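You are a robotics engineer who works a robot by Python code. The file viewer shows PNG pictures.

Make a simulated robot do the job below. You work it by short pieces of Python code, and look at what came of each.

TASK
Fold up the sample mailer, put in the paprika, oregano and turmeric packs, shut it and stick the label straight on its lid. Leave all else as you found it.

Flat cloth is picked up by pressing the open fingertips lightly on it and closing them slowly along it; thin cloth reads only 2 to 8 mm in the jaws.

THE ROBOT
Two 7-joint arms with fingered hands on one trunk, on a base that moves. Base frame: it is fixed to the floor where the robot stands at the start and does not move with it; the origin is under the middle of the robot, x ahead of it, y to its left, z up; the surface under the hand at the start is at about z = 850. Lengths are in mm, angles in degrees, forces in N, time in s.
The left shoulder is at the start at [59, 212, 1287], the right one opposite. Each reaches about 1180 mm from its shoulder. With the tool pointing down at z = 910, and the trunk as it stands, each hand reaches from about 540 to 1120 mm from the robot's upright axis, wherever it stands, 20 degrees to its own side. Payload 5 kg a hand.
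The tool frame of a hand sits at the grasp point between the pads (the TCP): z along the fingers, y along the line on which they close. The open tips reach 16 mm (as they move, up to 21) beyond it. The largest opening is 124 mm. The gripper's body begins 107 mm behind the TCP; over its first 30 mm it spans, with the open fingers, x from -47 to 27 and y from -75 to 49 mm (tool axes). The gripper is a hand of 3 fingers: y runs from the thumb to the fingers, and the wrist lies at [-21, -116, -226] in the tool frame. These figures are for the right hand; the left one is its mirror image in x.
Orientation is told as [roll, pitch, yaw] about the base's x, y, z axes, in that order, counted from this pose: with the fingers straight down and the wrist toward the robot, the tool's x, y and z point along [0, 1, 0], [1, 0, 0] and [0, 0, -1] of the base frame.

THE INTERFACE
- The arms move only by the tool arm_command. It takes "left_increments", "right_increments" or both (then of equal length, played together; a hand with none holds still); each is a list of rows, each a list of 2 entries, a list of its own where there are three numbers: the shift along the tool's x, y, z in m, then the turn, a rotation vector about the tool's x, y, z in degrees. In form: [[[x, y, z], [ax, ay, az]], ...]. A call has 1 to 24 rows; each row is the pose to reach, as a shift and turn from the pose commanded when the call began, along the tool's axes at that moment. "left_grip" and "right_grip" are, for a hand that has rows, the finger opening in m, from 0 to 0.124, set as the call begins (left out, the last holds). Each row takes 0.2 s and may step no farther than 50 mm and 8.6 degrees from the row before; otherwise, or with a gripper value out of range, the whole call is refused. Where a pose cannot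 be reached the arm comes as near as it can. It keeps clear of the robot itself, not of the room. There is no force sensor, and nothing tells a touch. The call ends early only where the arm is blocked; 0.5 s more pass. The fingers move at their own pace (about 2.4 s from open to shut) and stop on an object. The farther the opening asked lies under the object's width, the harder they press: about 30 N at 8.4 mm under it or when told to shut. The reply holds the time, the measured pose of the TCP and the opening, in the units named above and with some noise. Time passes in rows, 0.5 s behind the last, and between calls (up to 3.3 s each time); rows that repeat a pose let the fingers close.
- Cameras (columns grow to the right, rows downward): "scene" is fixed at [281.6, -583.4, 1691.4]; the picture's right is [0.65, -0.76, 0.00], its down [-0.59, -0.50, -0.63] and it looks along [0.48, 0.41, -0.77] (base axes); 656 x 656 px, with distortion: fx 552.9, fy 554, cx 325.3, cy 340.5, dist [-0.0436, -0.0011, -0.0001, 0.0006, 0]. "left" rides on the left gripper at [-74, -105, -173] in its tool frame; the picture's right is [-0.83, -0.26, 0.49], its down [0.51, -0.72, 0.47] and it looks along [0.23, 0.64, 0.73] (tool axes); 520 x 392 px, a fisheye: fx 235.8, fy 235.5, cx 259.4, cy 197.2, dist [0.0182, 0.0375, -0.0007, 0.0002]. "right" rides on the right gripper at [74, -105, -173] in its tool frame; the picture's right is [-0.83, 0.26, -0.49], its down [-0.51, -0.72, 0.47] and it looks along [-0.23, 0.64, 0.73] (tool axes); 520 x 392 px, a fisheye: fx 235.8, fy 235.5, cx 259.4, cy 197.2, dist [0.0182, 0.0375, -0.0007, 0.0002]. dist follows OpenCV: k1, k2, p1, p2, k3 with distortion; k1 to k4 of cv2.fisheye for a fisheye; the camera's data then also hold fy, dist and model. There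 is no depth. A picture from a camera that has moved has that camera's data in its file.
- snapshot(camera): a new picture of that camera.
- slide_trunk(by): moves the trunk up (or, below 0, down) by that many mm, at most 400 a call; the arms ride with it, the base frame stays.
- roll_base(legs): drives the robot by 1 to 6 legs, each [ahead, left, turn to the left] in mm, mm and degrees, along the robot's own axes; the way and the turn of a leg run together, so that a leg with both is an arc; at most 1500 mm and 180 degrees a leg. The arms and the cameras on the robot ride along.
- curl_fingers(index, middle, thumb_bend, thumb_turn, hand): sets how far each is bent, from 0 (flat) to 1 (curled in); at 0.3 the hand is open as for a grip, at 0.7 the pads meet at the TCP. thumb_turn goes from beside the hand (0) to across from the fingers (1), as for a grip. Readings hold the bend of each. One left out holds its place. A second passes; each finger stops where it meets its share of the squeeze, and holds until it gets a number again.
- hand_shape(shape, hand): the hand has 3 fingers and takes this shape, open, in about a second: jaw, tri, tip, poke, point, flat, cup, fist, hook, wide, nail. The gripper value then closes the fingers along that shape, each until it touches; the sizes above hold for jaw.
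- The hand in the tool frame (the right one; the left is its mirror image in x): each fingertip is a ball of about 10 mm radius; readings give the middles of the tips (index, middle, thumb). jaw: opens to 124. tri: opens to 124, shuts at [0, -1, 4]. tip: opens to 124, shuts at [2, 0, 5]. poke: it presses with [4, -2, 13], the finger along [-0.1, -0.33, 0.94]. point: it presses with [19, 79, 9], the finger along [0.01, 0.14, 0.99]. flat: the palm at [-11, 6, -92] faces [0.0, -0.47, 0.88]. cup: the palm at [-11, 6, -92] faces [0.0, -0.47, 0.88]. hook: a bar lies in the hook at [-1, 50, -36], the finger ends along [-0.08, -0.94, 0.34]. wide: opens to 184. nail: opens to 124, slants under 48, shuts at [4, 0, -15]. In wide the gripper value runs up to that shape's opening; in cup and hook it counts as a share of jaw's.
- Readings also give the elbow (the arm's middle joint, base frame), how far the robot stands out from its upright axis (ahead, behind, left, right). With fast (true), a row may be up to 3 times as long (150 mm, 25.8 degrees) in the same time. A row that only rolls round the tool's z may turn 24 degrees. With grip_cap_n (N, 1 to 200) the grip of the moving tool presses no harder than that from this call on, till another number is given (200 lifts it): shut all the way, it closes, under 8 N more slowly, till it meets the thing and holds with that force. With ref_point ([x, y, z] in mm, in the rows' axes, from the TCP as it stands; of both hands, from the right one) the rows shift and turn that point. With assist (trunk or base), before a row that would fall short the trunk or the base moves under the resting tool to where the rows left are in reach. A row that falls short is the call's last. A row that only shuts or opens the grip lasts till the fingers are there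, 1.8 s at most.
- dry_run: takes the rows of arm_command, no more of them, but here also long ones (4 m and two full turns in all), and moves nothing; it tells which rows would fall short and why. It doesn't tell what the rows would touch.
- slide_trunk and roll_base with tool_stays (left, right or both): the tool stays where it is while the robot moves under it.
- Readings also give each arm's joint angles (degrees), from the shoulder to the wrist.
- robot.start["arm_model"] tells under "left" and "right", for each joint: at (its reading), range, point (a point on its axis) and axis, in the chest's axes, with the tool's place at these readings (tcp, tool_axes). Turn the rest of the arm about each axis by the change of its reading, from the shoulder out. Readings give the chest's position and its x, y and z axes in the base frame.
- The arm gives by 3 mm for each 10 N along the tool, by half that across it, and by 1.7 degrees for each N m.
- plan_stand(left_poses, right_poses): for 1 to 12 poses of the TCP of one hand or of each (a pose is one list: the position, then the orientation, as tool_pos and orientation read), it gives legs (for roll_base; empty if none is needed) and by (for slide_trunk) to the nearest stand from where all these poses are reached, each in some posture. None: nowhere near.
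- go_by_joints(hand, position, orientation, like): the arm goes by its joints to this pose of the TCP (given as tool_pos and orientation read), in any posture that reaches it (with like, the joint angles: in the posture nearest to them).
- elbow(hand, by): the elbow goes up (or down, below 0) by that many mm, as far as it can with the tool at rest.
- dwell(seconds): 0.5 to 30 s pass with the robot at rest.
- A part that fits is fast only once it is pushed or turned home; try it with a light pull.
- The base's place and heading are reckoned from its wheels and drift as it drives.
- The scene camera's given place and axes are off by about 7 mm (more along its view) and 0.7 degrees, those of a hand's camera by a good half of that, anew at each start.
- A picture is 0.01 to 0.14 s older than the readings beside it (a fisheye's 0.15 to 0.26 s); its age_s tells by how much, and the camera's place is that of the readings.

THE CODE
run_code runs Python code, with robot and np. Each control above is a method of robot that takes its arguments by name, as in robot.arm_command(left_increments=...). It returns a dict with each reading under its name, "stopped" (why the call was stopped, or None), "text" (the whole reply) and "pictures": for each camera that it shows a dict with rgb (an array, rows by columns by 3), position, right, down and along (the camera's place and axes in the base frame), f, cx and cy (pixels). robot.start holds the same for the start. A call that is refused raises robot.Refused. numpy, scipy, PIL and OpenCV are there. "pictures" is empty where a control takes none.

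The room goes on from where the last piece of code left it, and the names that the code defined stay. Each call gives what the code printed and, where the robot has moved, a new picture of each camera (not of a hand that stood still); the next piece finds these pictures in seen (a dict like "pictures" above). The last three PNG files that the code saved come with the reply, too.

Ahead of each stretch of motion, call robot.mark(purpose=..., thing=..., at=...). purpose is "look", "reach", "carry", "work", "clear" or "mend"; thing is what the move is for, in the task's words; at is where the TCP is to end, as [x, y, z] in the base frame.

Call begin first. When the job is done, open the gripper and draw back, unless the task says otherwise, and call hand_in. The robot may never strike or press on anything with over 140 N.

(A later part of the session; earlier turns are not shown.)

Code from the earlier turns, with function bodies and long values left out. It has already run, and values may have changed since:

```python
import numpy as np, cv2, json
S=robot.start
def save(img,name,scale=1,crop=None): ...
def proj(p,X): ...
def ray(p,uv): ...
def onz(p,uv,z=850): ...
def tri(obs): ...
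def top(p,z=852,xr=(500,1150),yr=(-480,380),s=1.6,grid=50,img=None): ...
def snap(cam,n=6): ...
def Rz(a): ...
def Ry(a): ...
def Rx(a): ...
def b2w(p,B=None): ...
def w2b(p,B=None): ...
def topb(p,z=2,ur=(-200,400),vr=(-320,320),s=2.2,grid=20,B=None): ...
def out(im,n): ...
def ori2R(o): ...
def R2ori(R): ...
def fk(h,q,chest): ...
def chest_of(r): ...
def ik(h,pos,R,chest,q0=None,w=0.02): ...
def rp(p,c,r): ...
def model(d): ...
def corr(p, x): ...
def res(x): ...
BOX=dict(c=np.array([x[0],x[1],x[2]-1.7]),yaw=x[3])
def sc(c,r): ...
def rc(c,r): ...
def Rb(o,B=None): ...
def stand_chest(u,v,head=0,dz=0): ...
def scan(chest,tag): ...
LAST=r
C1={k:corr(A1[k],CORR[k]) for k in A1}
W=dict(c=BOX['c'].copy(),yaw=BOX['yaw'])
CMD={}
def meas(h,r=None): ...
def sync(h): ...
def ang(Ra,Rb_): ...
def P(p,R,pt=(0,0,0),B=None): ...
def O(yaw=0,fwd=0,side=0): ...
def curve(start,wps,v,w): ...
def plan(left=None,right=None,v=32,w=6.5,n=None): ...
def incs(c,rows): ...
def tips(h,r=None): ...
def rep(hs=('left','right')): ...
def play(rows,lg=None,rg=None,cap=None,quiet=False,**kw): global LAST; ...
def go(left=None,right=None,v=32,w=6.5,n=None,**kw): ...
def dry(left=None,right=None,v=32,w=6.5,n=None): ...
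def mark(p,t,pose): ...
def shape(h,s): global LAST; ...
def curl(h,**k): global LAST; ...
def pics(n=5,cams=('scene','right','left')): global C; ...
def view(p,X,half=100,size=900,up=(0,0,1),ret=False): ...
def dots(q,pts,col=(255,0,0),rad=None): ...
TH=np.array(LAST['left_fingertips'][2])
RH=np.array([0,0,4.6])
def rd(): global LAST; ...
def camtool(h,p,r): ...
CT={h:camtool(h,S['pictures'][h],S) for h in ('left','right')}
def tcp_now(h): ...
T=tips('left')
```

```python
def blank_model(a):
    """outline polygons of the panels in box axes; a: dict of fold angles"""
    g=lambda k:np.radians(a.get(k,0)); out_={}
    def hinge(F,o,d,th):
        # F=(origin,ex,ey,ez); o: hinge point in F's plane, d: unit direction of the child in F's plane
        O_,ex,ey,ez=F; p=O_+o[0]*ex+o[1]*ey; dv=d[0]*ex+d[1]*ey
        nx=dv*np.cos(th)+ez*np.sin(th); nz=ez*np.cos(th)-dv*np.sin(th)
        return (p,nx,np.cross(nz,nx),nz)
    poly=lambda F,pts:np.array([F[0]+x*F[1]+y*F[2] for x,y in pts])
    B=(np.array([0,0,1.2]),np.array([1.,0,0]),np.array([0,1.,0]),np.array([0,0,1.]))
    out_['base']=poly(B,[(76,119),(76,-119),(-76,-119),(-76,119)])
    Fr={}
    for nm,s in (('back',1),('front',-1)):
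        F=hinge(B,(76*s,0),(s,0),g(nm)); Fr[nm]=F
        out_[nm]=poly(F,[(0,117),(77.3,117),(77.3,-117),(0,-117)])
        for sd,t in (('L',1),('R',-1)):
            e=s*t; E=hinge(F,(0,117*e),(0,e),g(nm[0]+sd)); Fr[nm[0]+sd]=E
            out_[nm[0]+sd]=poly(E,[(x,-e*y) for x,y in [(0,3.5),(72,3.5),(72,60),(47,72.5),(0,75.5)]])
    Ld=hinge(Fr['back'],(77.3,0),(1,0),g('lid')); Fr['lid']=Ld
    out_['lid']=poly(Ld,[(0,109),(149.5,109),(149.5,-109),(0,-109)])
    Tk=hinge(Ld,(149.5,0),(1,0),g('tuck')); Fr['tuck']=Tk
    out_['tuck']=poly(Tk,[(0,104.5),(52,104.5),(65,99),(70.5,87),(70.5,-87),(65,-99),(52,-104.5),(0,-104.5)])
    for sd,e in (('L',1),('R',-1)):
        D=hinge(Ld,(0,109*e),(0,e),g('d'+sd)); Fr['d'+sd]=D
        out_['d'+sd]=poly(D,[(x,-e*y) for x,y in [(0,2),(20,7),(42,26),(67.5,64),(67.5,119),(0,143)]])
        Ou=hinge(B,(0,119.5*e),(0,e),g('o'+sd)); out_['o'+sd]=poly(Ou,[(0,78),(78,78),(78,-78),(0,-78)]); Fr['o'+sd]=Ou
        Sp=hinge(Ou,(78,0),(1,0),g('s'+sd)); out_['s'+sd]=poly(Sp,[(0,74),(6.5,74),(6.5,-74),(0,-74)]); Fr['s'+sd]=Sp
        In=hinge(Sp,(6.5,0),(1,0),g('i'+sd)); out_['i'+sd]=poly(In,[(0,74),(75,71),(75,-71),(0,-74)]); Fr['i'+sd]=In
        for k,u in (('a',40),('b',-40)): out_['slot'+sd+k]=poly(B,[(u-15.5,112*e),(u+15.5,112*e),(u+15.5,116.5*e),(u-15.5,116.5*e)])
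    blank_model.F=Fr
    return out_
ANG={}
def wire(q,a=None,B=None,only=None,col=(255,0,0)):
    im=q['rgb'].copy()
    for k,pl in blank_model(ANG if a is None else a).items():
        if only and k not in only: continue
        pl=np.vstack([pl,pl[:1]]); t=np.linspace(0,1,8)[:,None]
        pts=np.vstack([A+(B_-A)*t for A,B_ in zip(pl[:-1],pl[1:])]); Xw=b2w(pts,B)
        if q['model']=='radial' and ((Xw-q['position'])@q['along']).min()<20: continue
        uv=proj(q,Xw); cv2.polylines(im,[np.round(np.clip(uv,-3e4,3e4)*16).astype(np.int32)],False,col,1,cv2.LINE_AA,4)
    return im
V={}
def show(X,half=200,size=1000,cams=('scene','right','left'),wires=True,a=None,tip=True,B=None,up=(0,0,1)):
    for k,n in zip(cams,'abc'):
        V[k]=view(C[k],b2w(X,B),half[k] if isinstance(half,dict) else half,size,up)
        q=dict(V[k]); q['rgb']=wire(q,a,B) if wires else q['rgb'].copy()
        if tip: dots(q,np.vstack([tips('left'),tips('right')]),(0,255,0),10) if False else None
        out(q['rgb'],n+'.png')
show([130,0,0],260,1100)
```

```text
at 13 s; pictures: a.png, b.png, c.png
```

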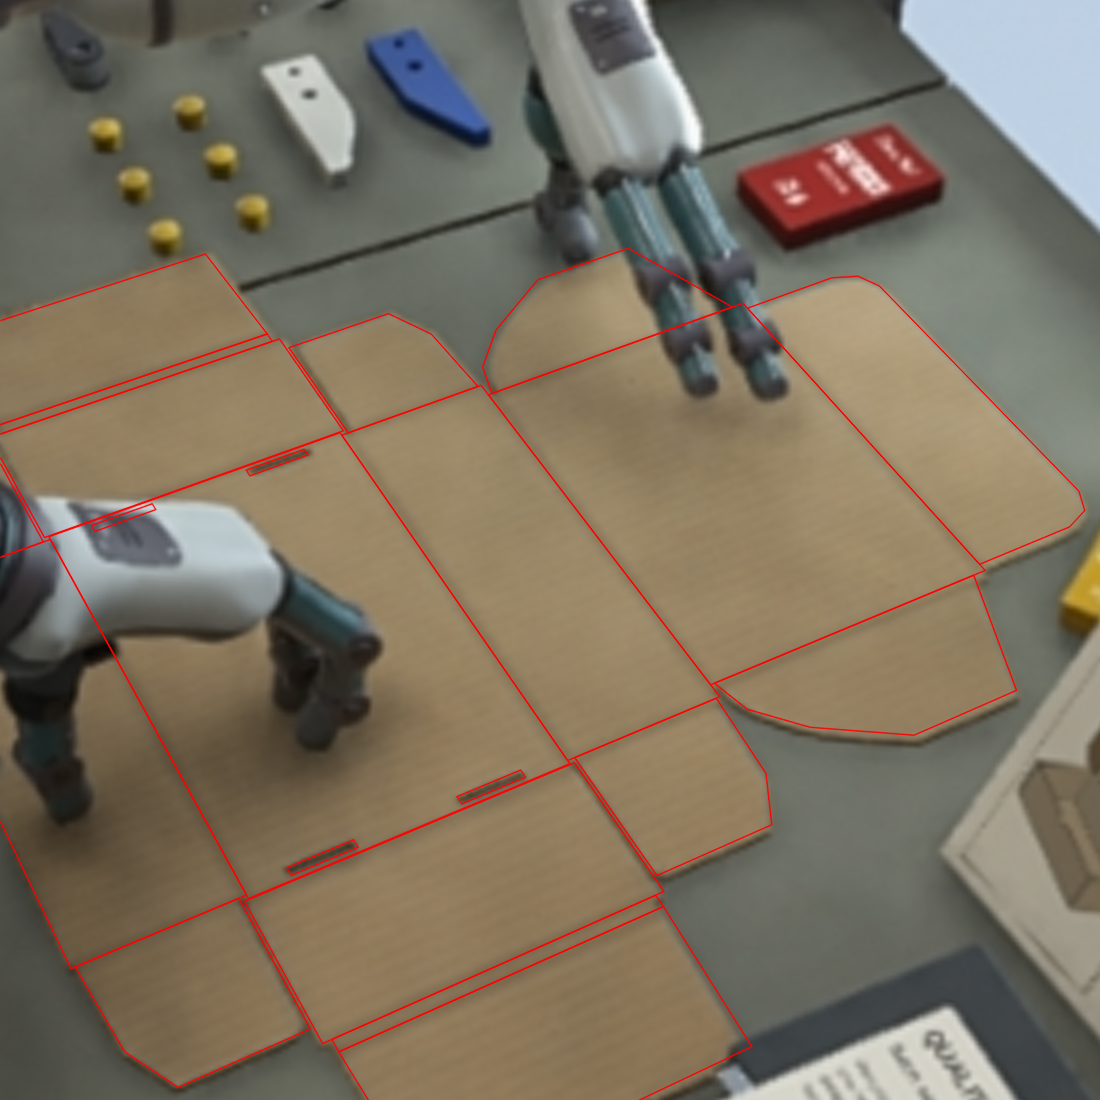

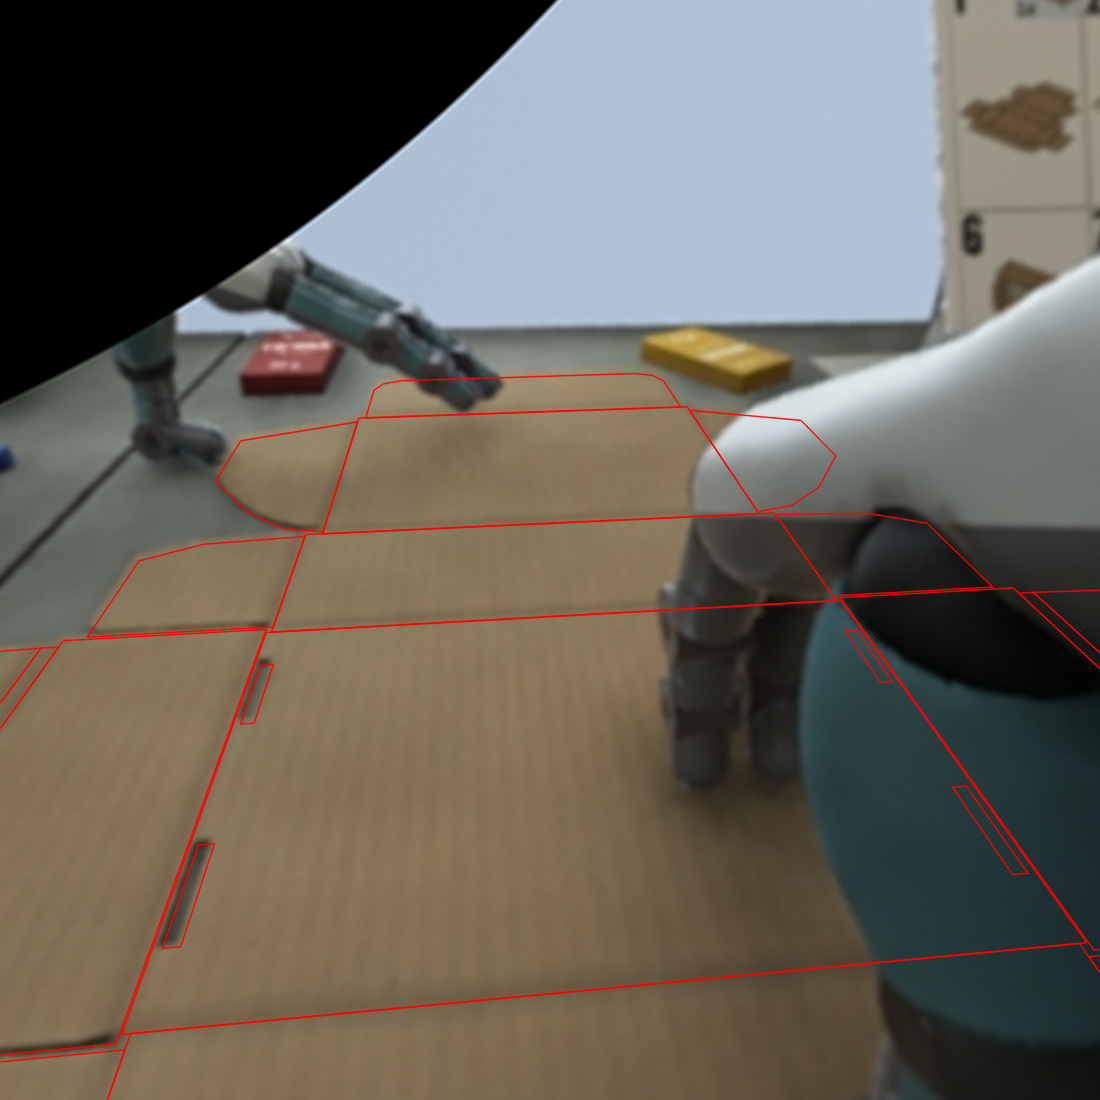

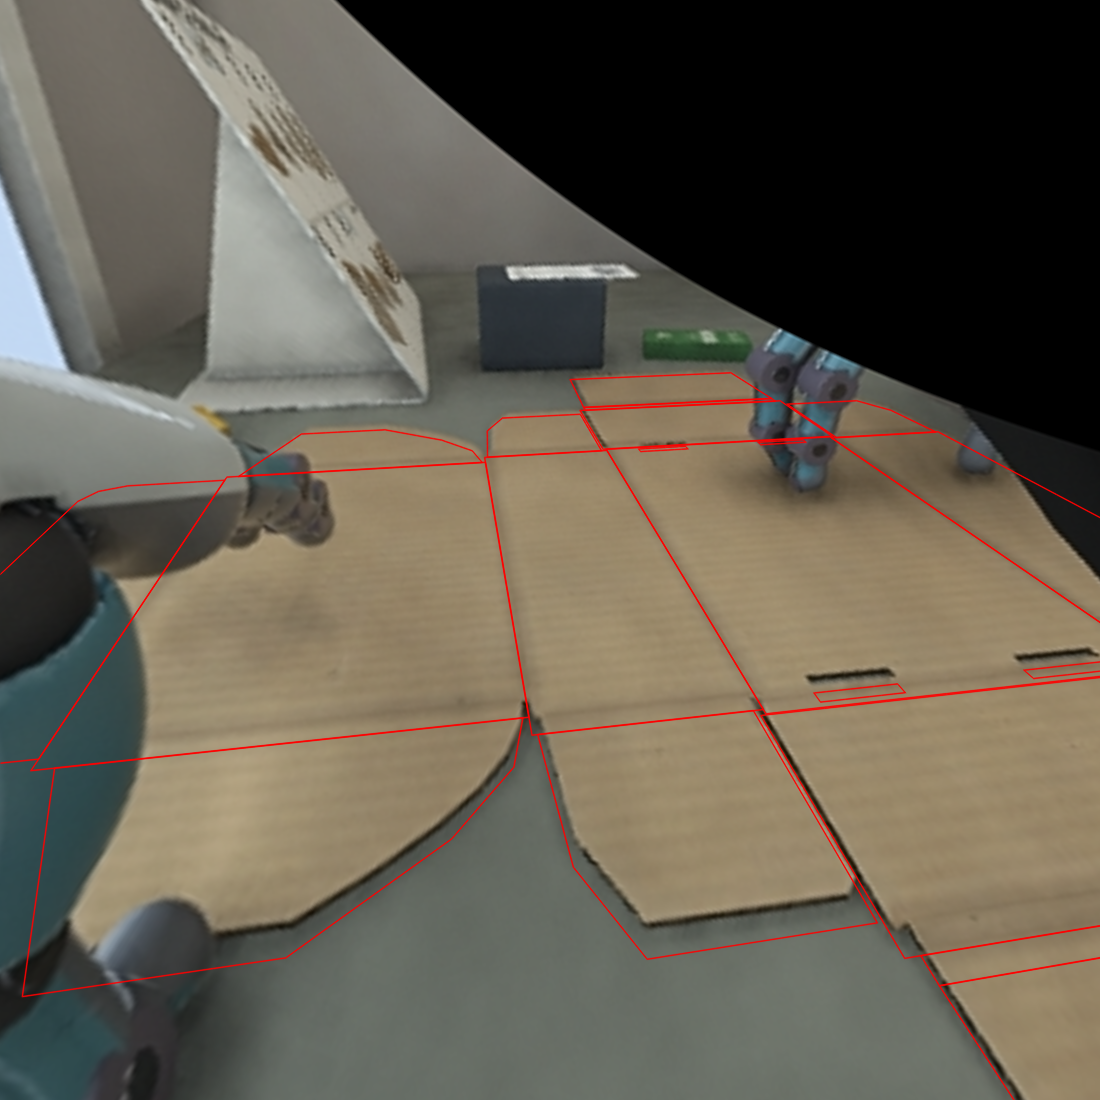

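```python
print(C['left']['position'],C['left']['along'],C['left']['age_s'])
pics(4); print(C['left']['position'],C['left']['along'],C['left']['age_s'])
p,R=tcp_now('left'); print(w2b(p),((p-CMD['left'][0])@Rz(BOX['yaw'])).round(1),ang(R,CMD['left'][1]))
show([130,0,0],260,1100,cams=('left',))
out(topb(C['left'],z=1.7),'b.png')
out(topb(C['right'],z=1.7),'c.png')
```

```text
[ 971.5339874   232.90514349 1008.38487753] [ 0.01466147 -0.74256739 -0.66959969] 0.178
[ 971.5339874   232.90514349 1008.38487753] [ 0.01466147 -0.74256739 -0.66959969] 0.178
[242.3372131  146.70131919  -3.09085284] [-3.5  2.2  5.2] 0.5602186680238824
at 13 s; pictures: a.png, b.png, c.png
```

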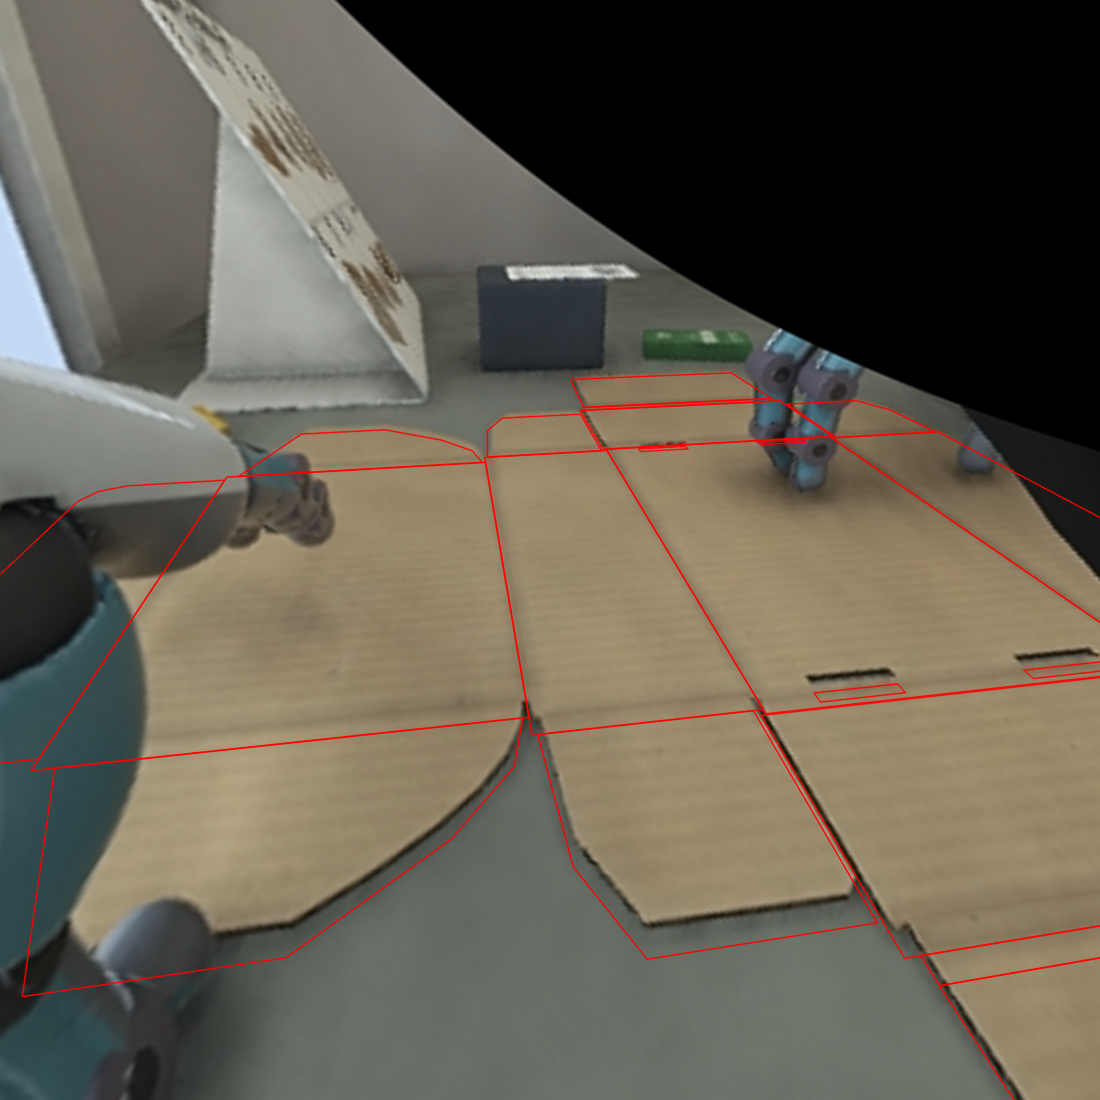

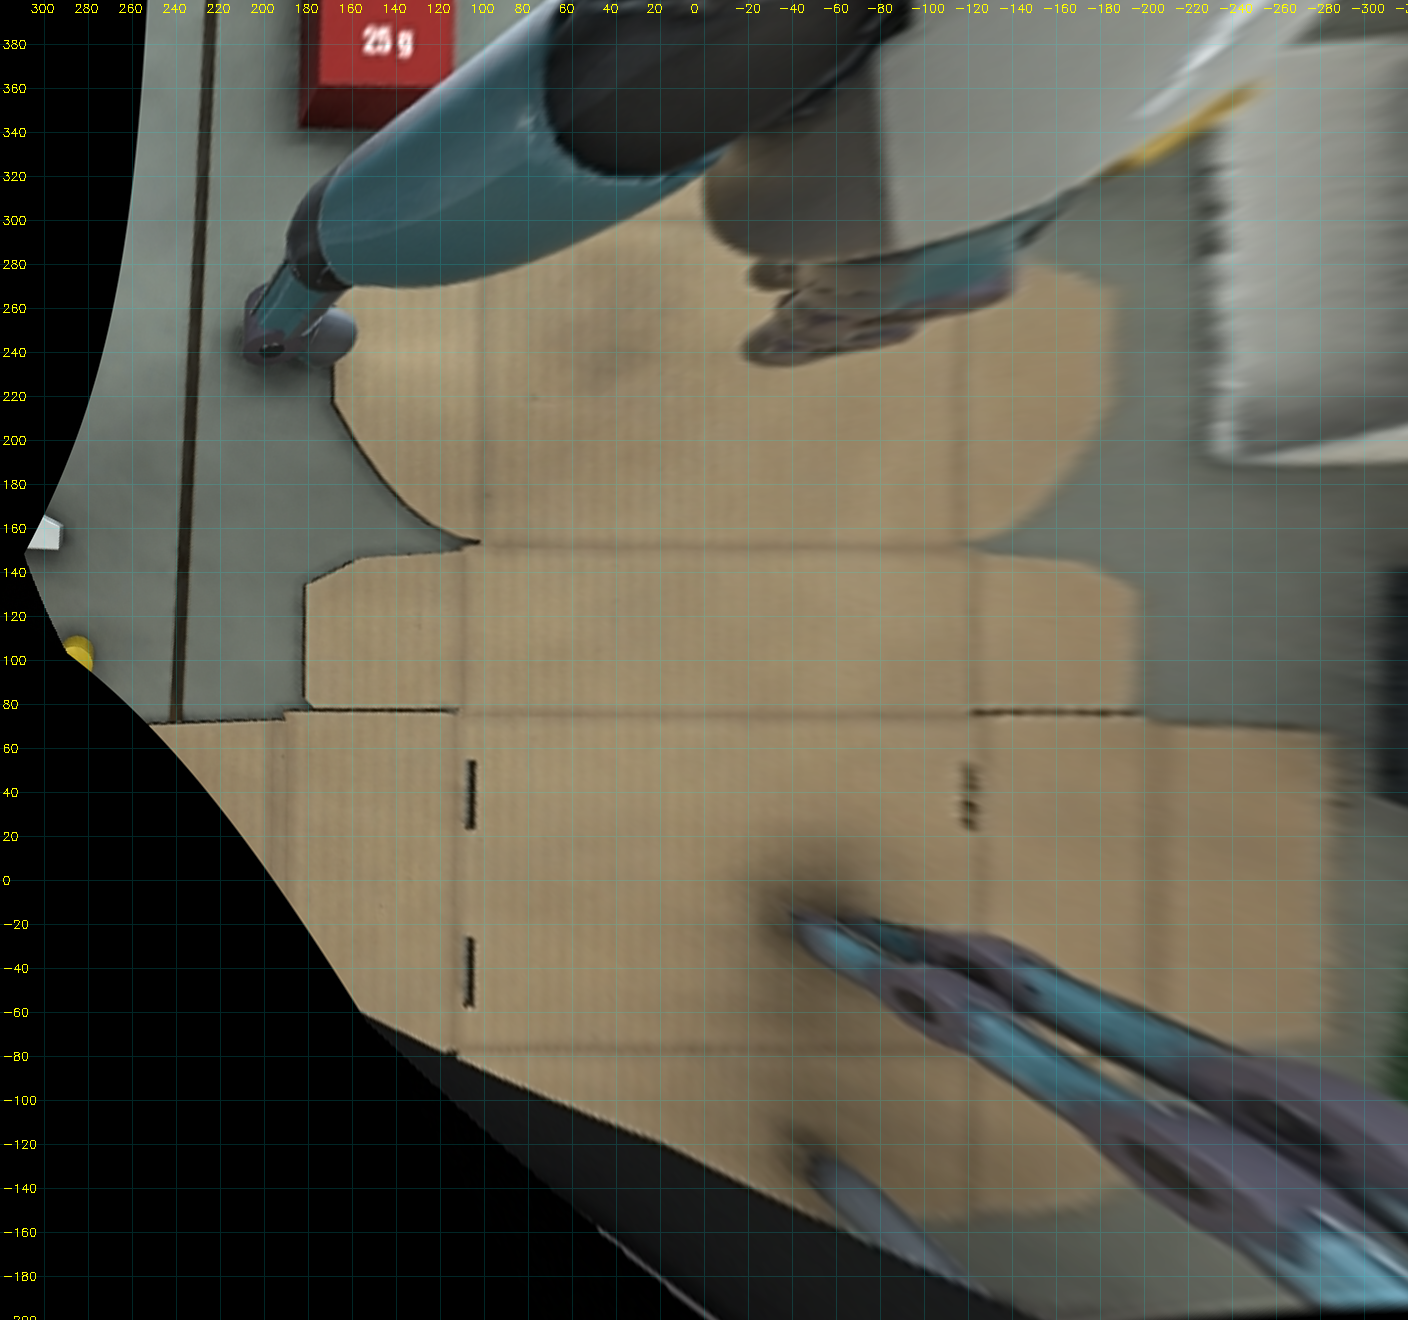

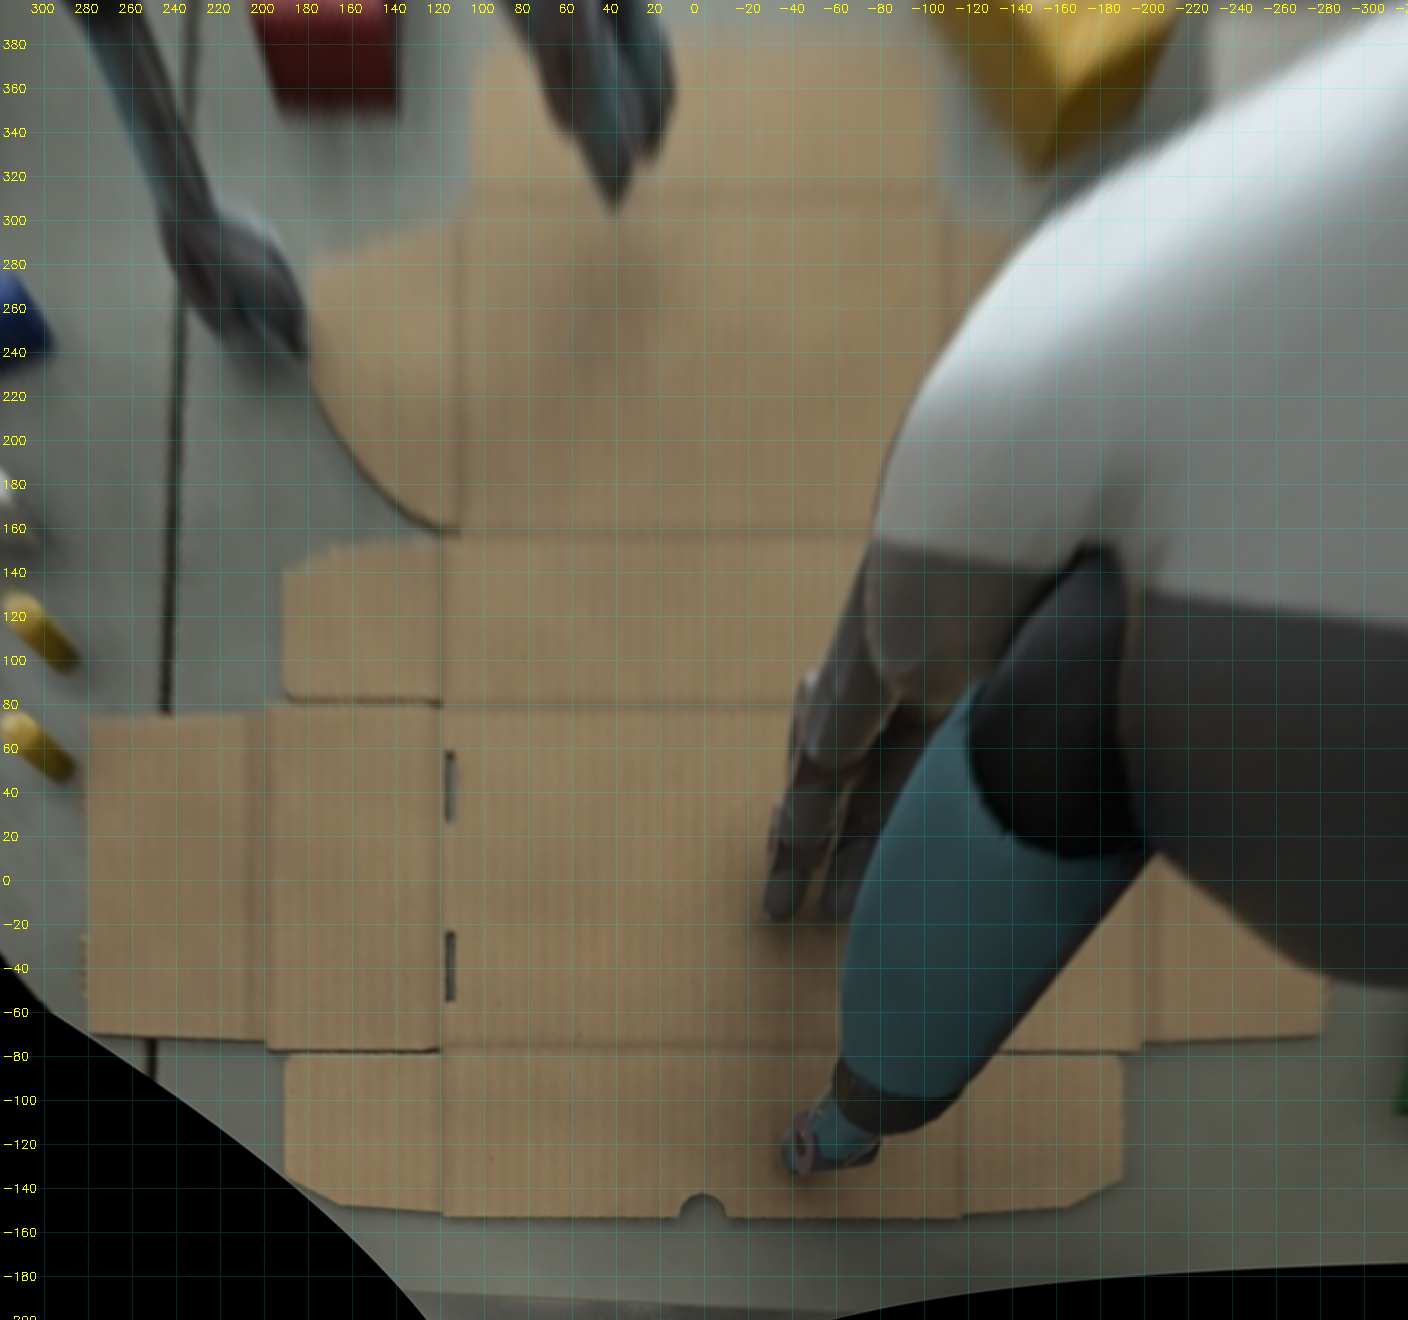

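```python
go(left=[P([243,158,6],O(-90,6),TH)],v=4)
pics(4); T=tips('left')
for k,n in zip(['scene','right','left'],'abc'):
    out(dots(view(C[k],T[2],70,700),T,rad=10)['rgb'],n+'.png')
```

```text
["left joints allow a turn about the tool's z of: [10.0, -210.0]"]
left tcp [243.5 129.4  -4.3] err [-2.3  1.9  3. ] aerr 0.5 w 136.5 bend [0.01, 0.0, 0.37, 1.0] 
   tips(box) [[227.0, 14.0, 36.7], [258.2, 1.4, 32.5], [241.1, 163.1, 8.6]] tool [[-16.2, 118.9, -29.7], [15.0, 130.9, -24.4], [-2.6, -32.3, -16.1]] 
   q [81.6, 13.6, -28.7, 38.8, 73.5, -88.0, -83.9] elb [-173.  294.  222.]
at 15 s; pictures: scene, left, a.png, b.png, c.png
```

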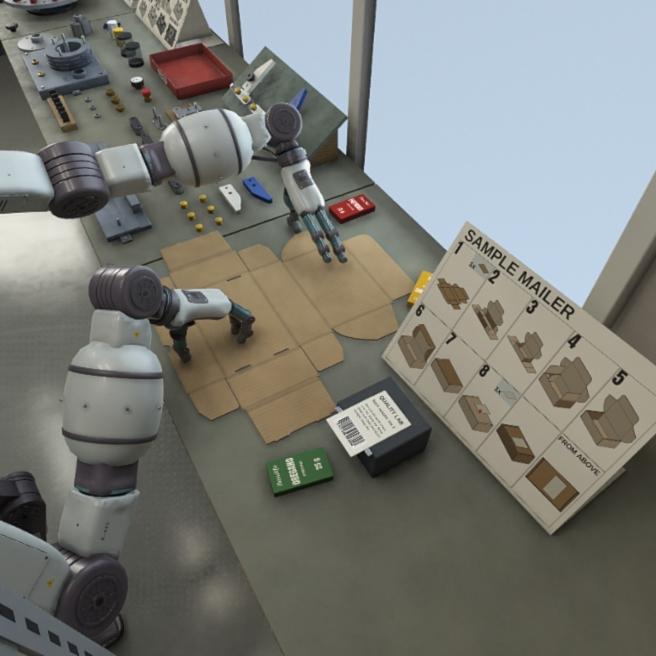

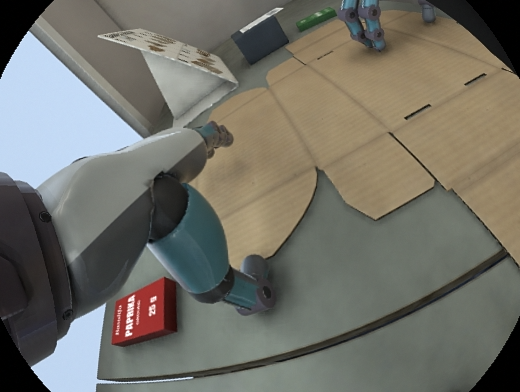

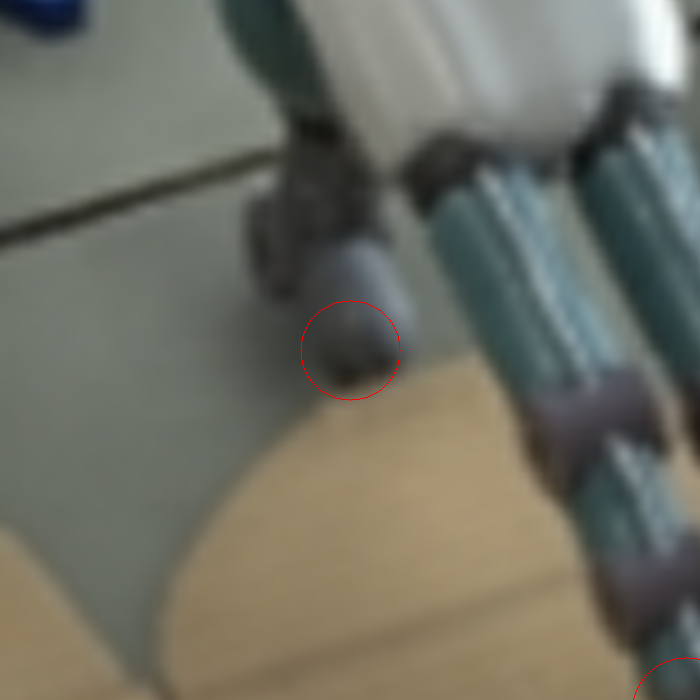

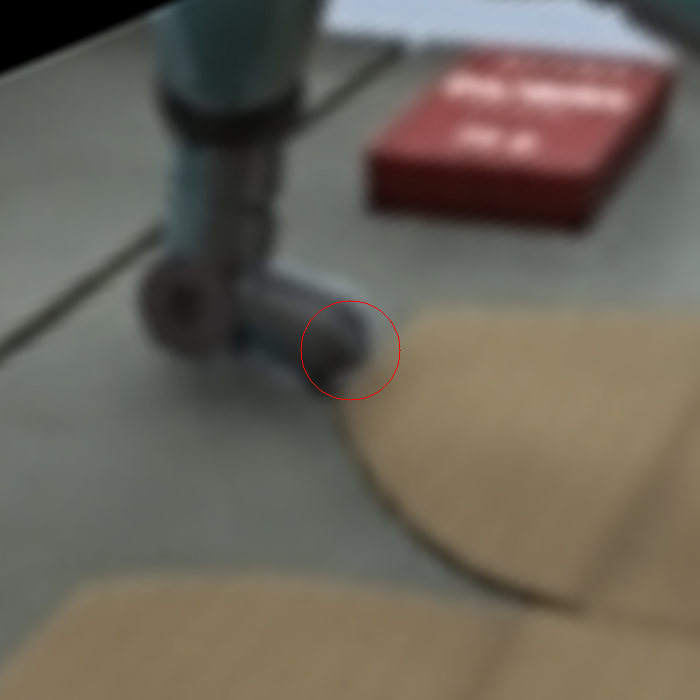

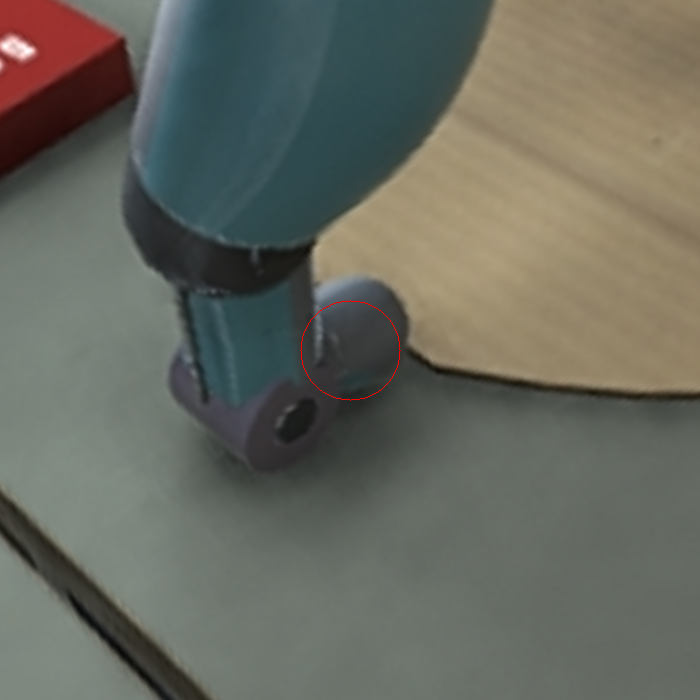

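```python
mark('mend','sample mailer',P([243,155,22],O(-90,6),TH))
go(left=[P([243,156,22],O(-90,6),TH)],v=4)
pics(4); T=tips('left')
for k,n in zip(['scene','right','left'],'abc'):
    out(dots(view(C[k],T[2],110,700),T,rad=10)['rgb'],n+'.png')
```

```text
["left joints allow a turn about the tool's z of: [20.0, -210.0]"]
left tcp [244.5 125.8   8.8] err [-1.3  0.2  0.1] aerr 0.5 w 133.7 bend [0.01, 0.0, 0.36, 1.0] 
   tips(box) [[227.8, 10.5, 50.2], [259.0, -2.1, 46.0], [241.3, 156.2, 21.9]] tool [[-16.2, 118.9, -29.7], [15.0, 130.9, -24.4], [-3.4, -29.0, -16.0]] 
   q [81.8, 13.8, -28.4, 40.1, 73.6, -88.8, -82.6] elb [-176.  295.  223.]
at 17 s; pictures: scene, left, a.png, b.png, c.png
```

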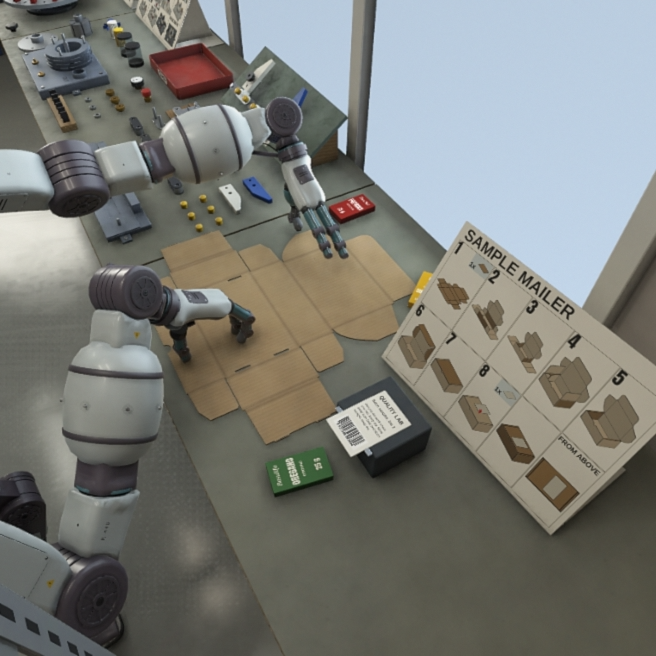

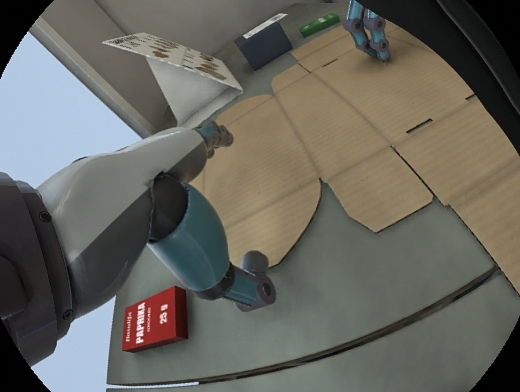

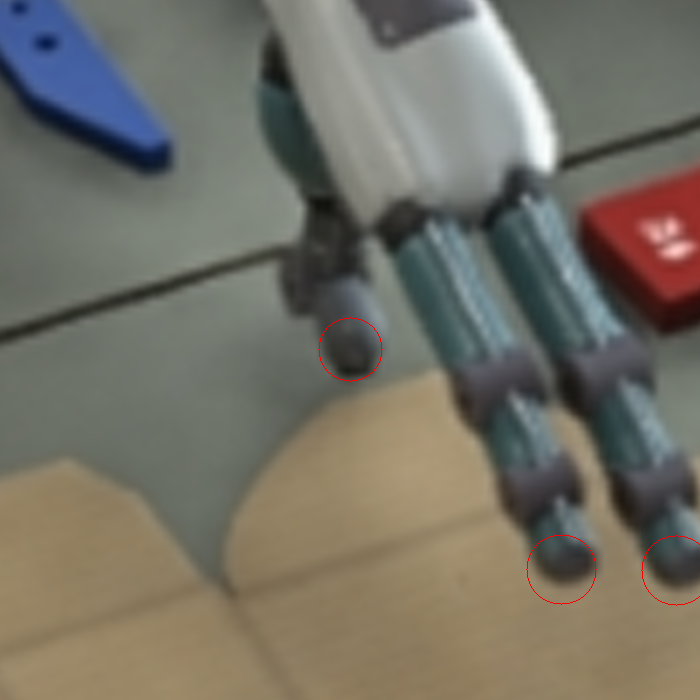

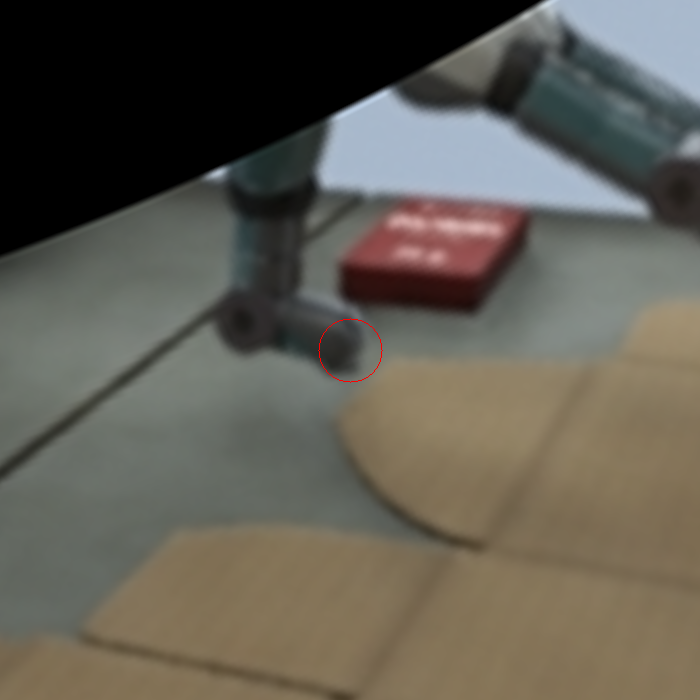

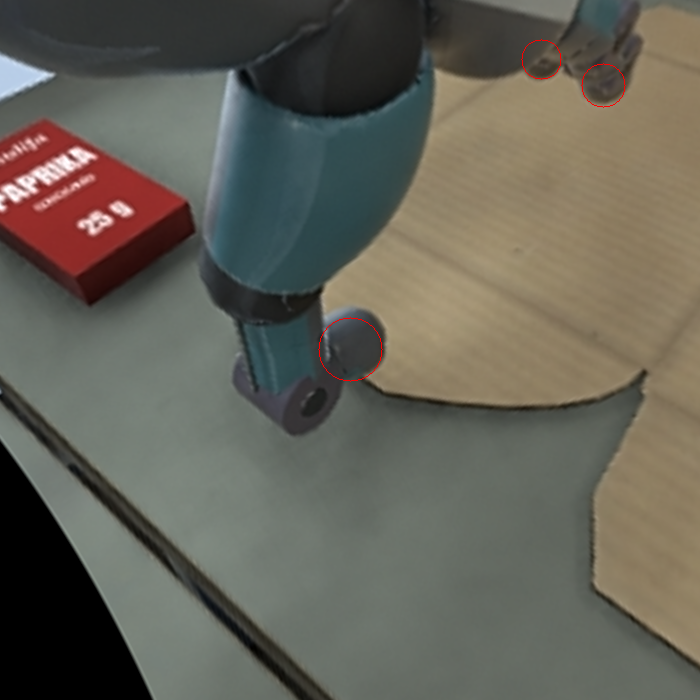

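```python
out(topb(C['scene'],z=1.7,ur=(-260,420),vr=(-420,400),s=1.7,B=W),'a.png')
out(topb(C['right'],z=1.7,ur=(-260,420),vr=(-420,400),s=1.7,B=W),'b.png')
out(topb(C1['left'],z=1.7,ur=(-260,200),vr=(100,500),s=2,B=W),'c.png')
```

```text
at 17 s; pictures: a.png, b.png, c.png
```

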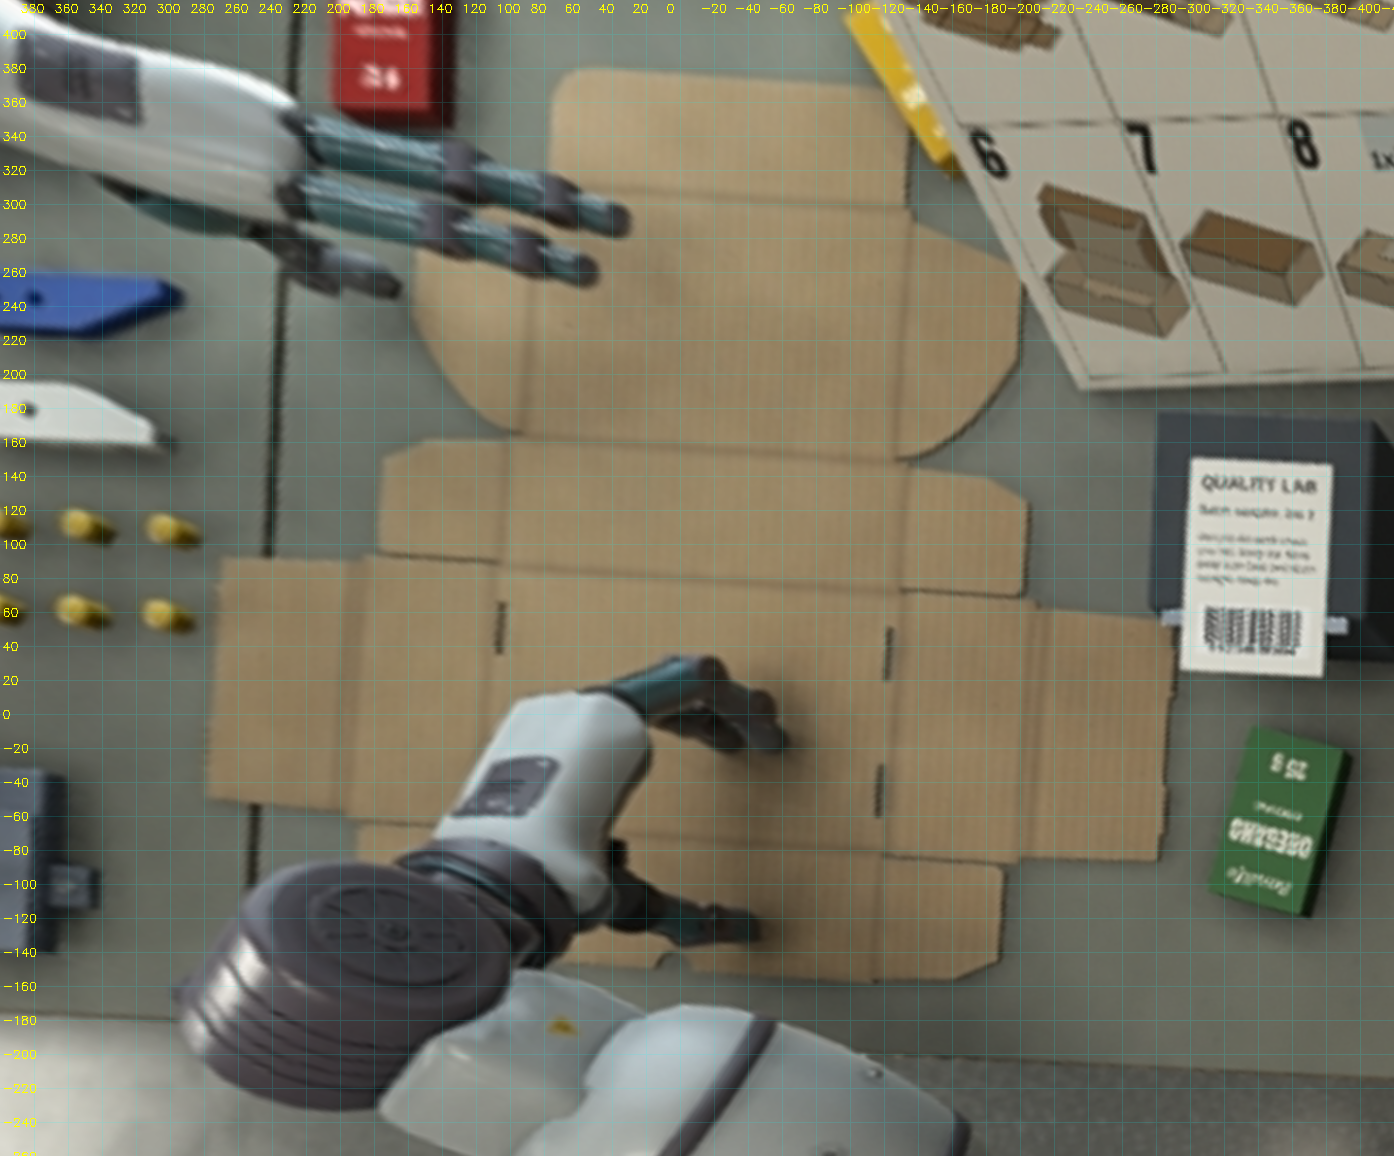

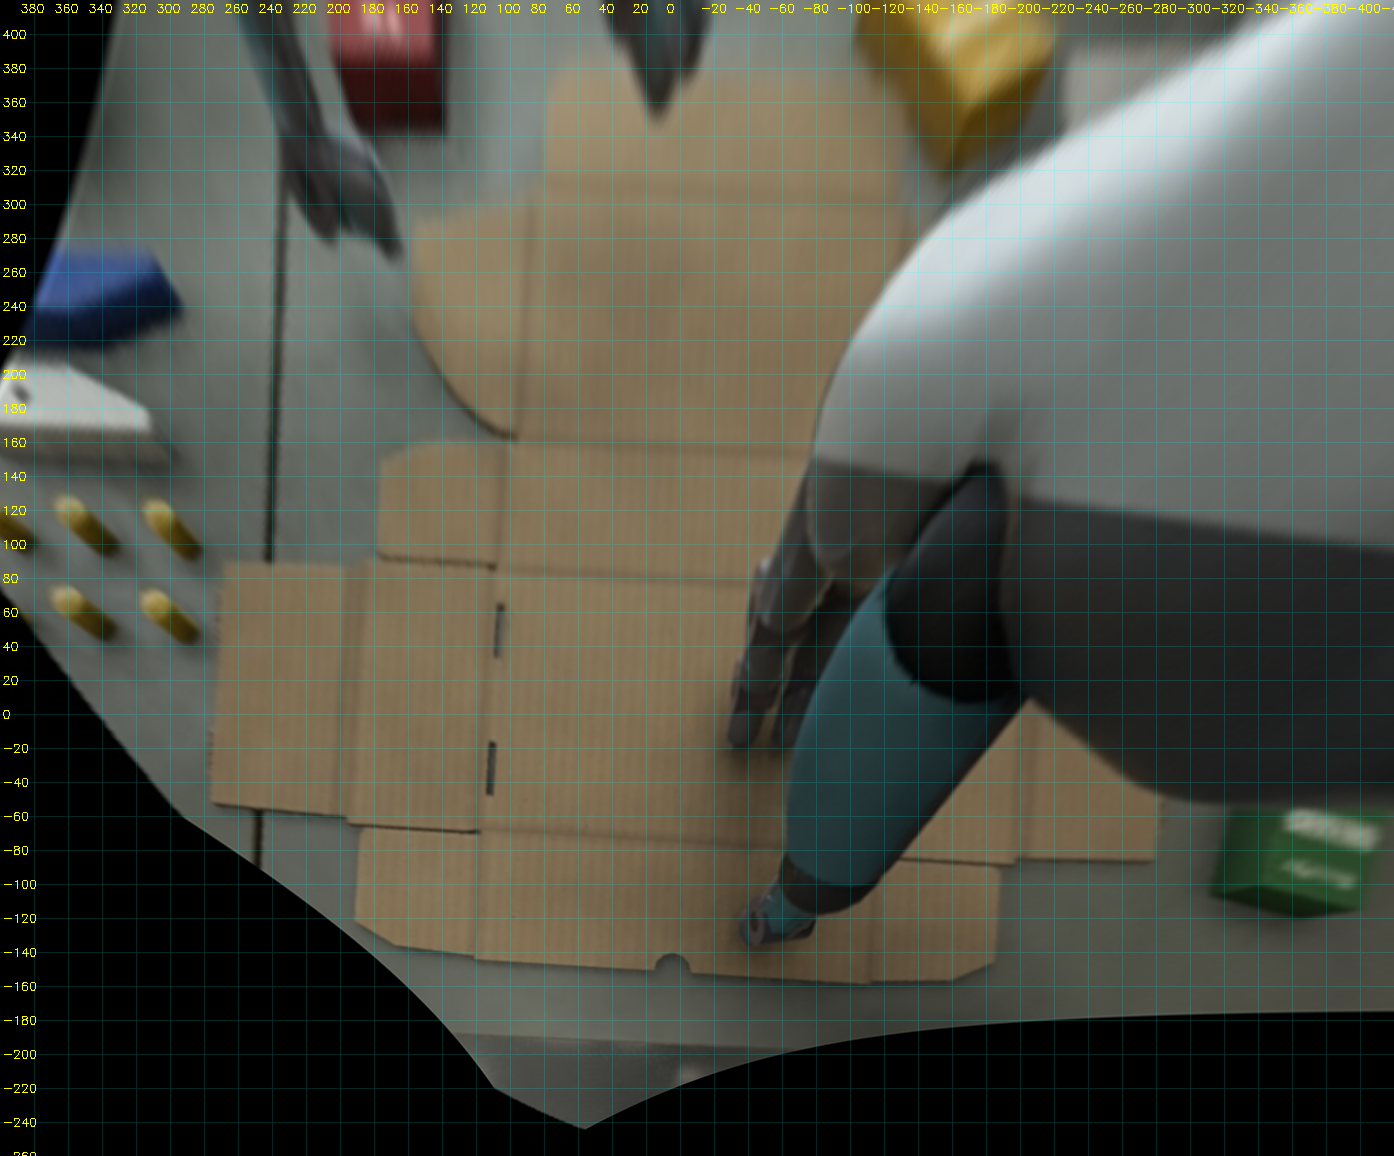

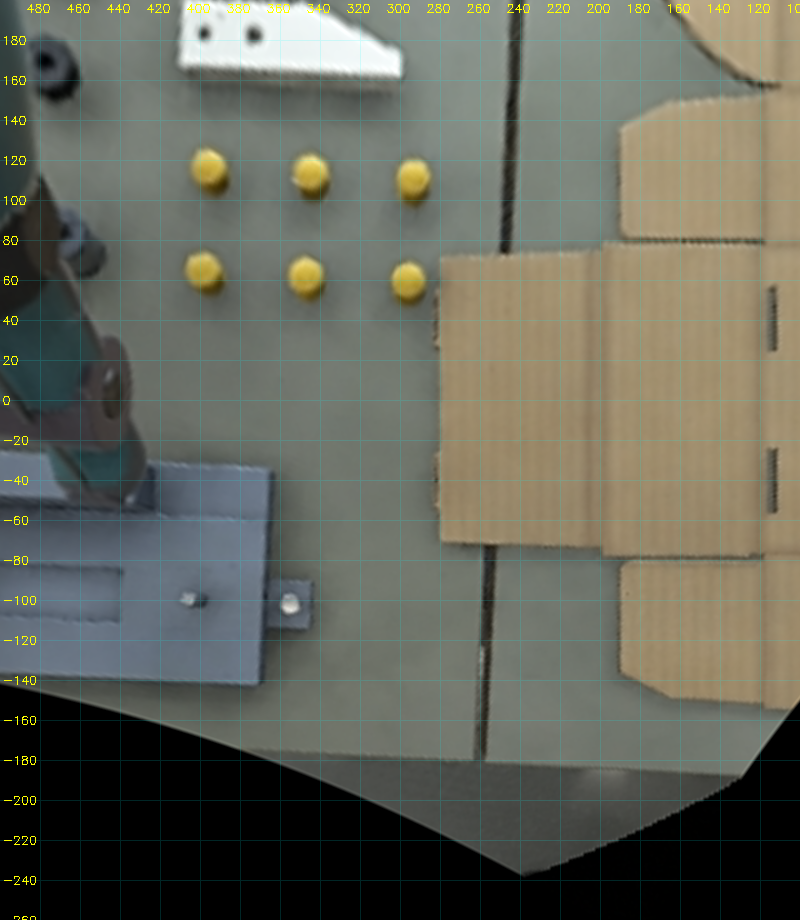

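```python
BOX=dict(c=b2w([1.9,-6,0],W),yaw=W['yaw']-3.7)
def base_of(r): return np.array(r['robot x, y, heading'])
def roll(leg):
    global LAST
    before={h:meas(h) for h in CMD}; c0=chest_of(LAST)
    r=robot.roll_base(legs=[leg]); LAST=r
    print([l for l in r['text'].split('\n') if not l.startswith(('left_','right_'))])
    return before
dW=Rz(BOX['yaw'])@np.array([-153,0,0.])
b0=base_of(LAST); leg=(Rz(-b0[2])@dW)
mark('work','sample mailer',CMD['right'][0]+dW)
before=roll([float(leg[0]),float(leg[1]),0.])
b1=base_of(LAST); print(b0,b1)
for h in CMD: print(h,(meas(h)[0]-before[h][0])@Rz(BOX['yaw']))
```

```text
['clock: 19.0', 'trunk travel left (down, up): [-477.0, 86.0]', 'robot x, y, heading: [-35.1, 247.7, -16.7]', 'stands out: [963.0, 260.0, 409.0, 405.0]', 'chest position: [0.7, 236.2, 1293.9]', 'chest axes: [[0.8843, -0.2639, -0.3853], [0.2859, 0.9583, -0.0001], [0.3693, -0.1101, 0.9228]]']
[107.  195.2 -16.8] [-35.1 247.7 -16.7]
left [-150.08405397   -0.69046705    1.        ]
right [-149.40831405   -1.93279373   -3.2       ]
at 19 s; pictures: scene, right, left
```

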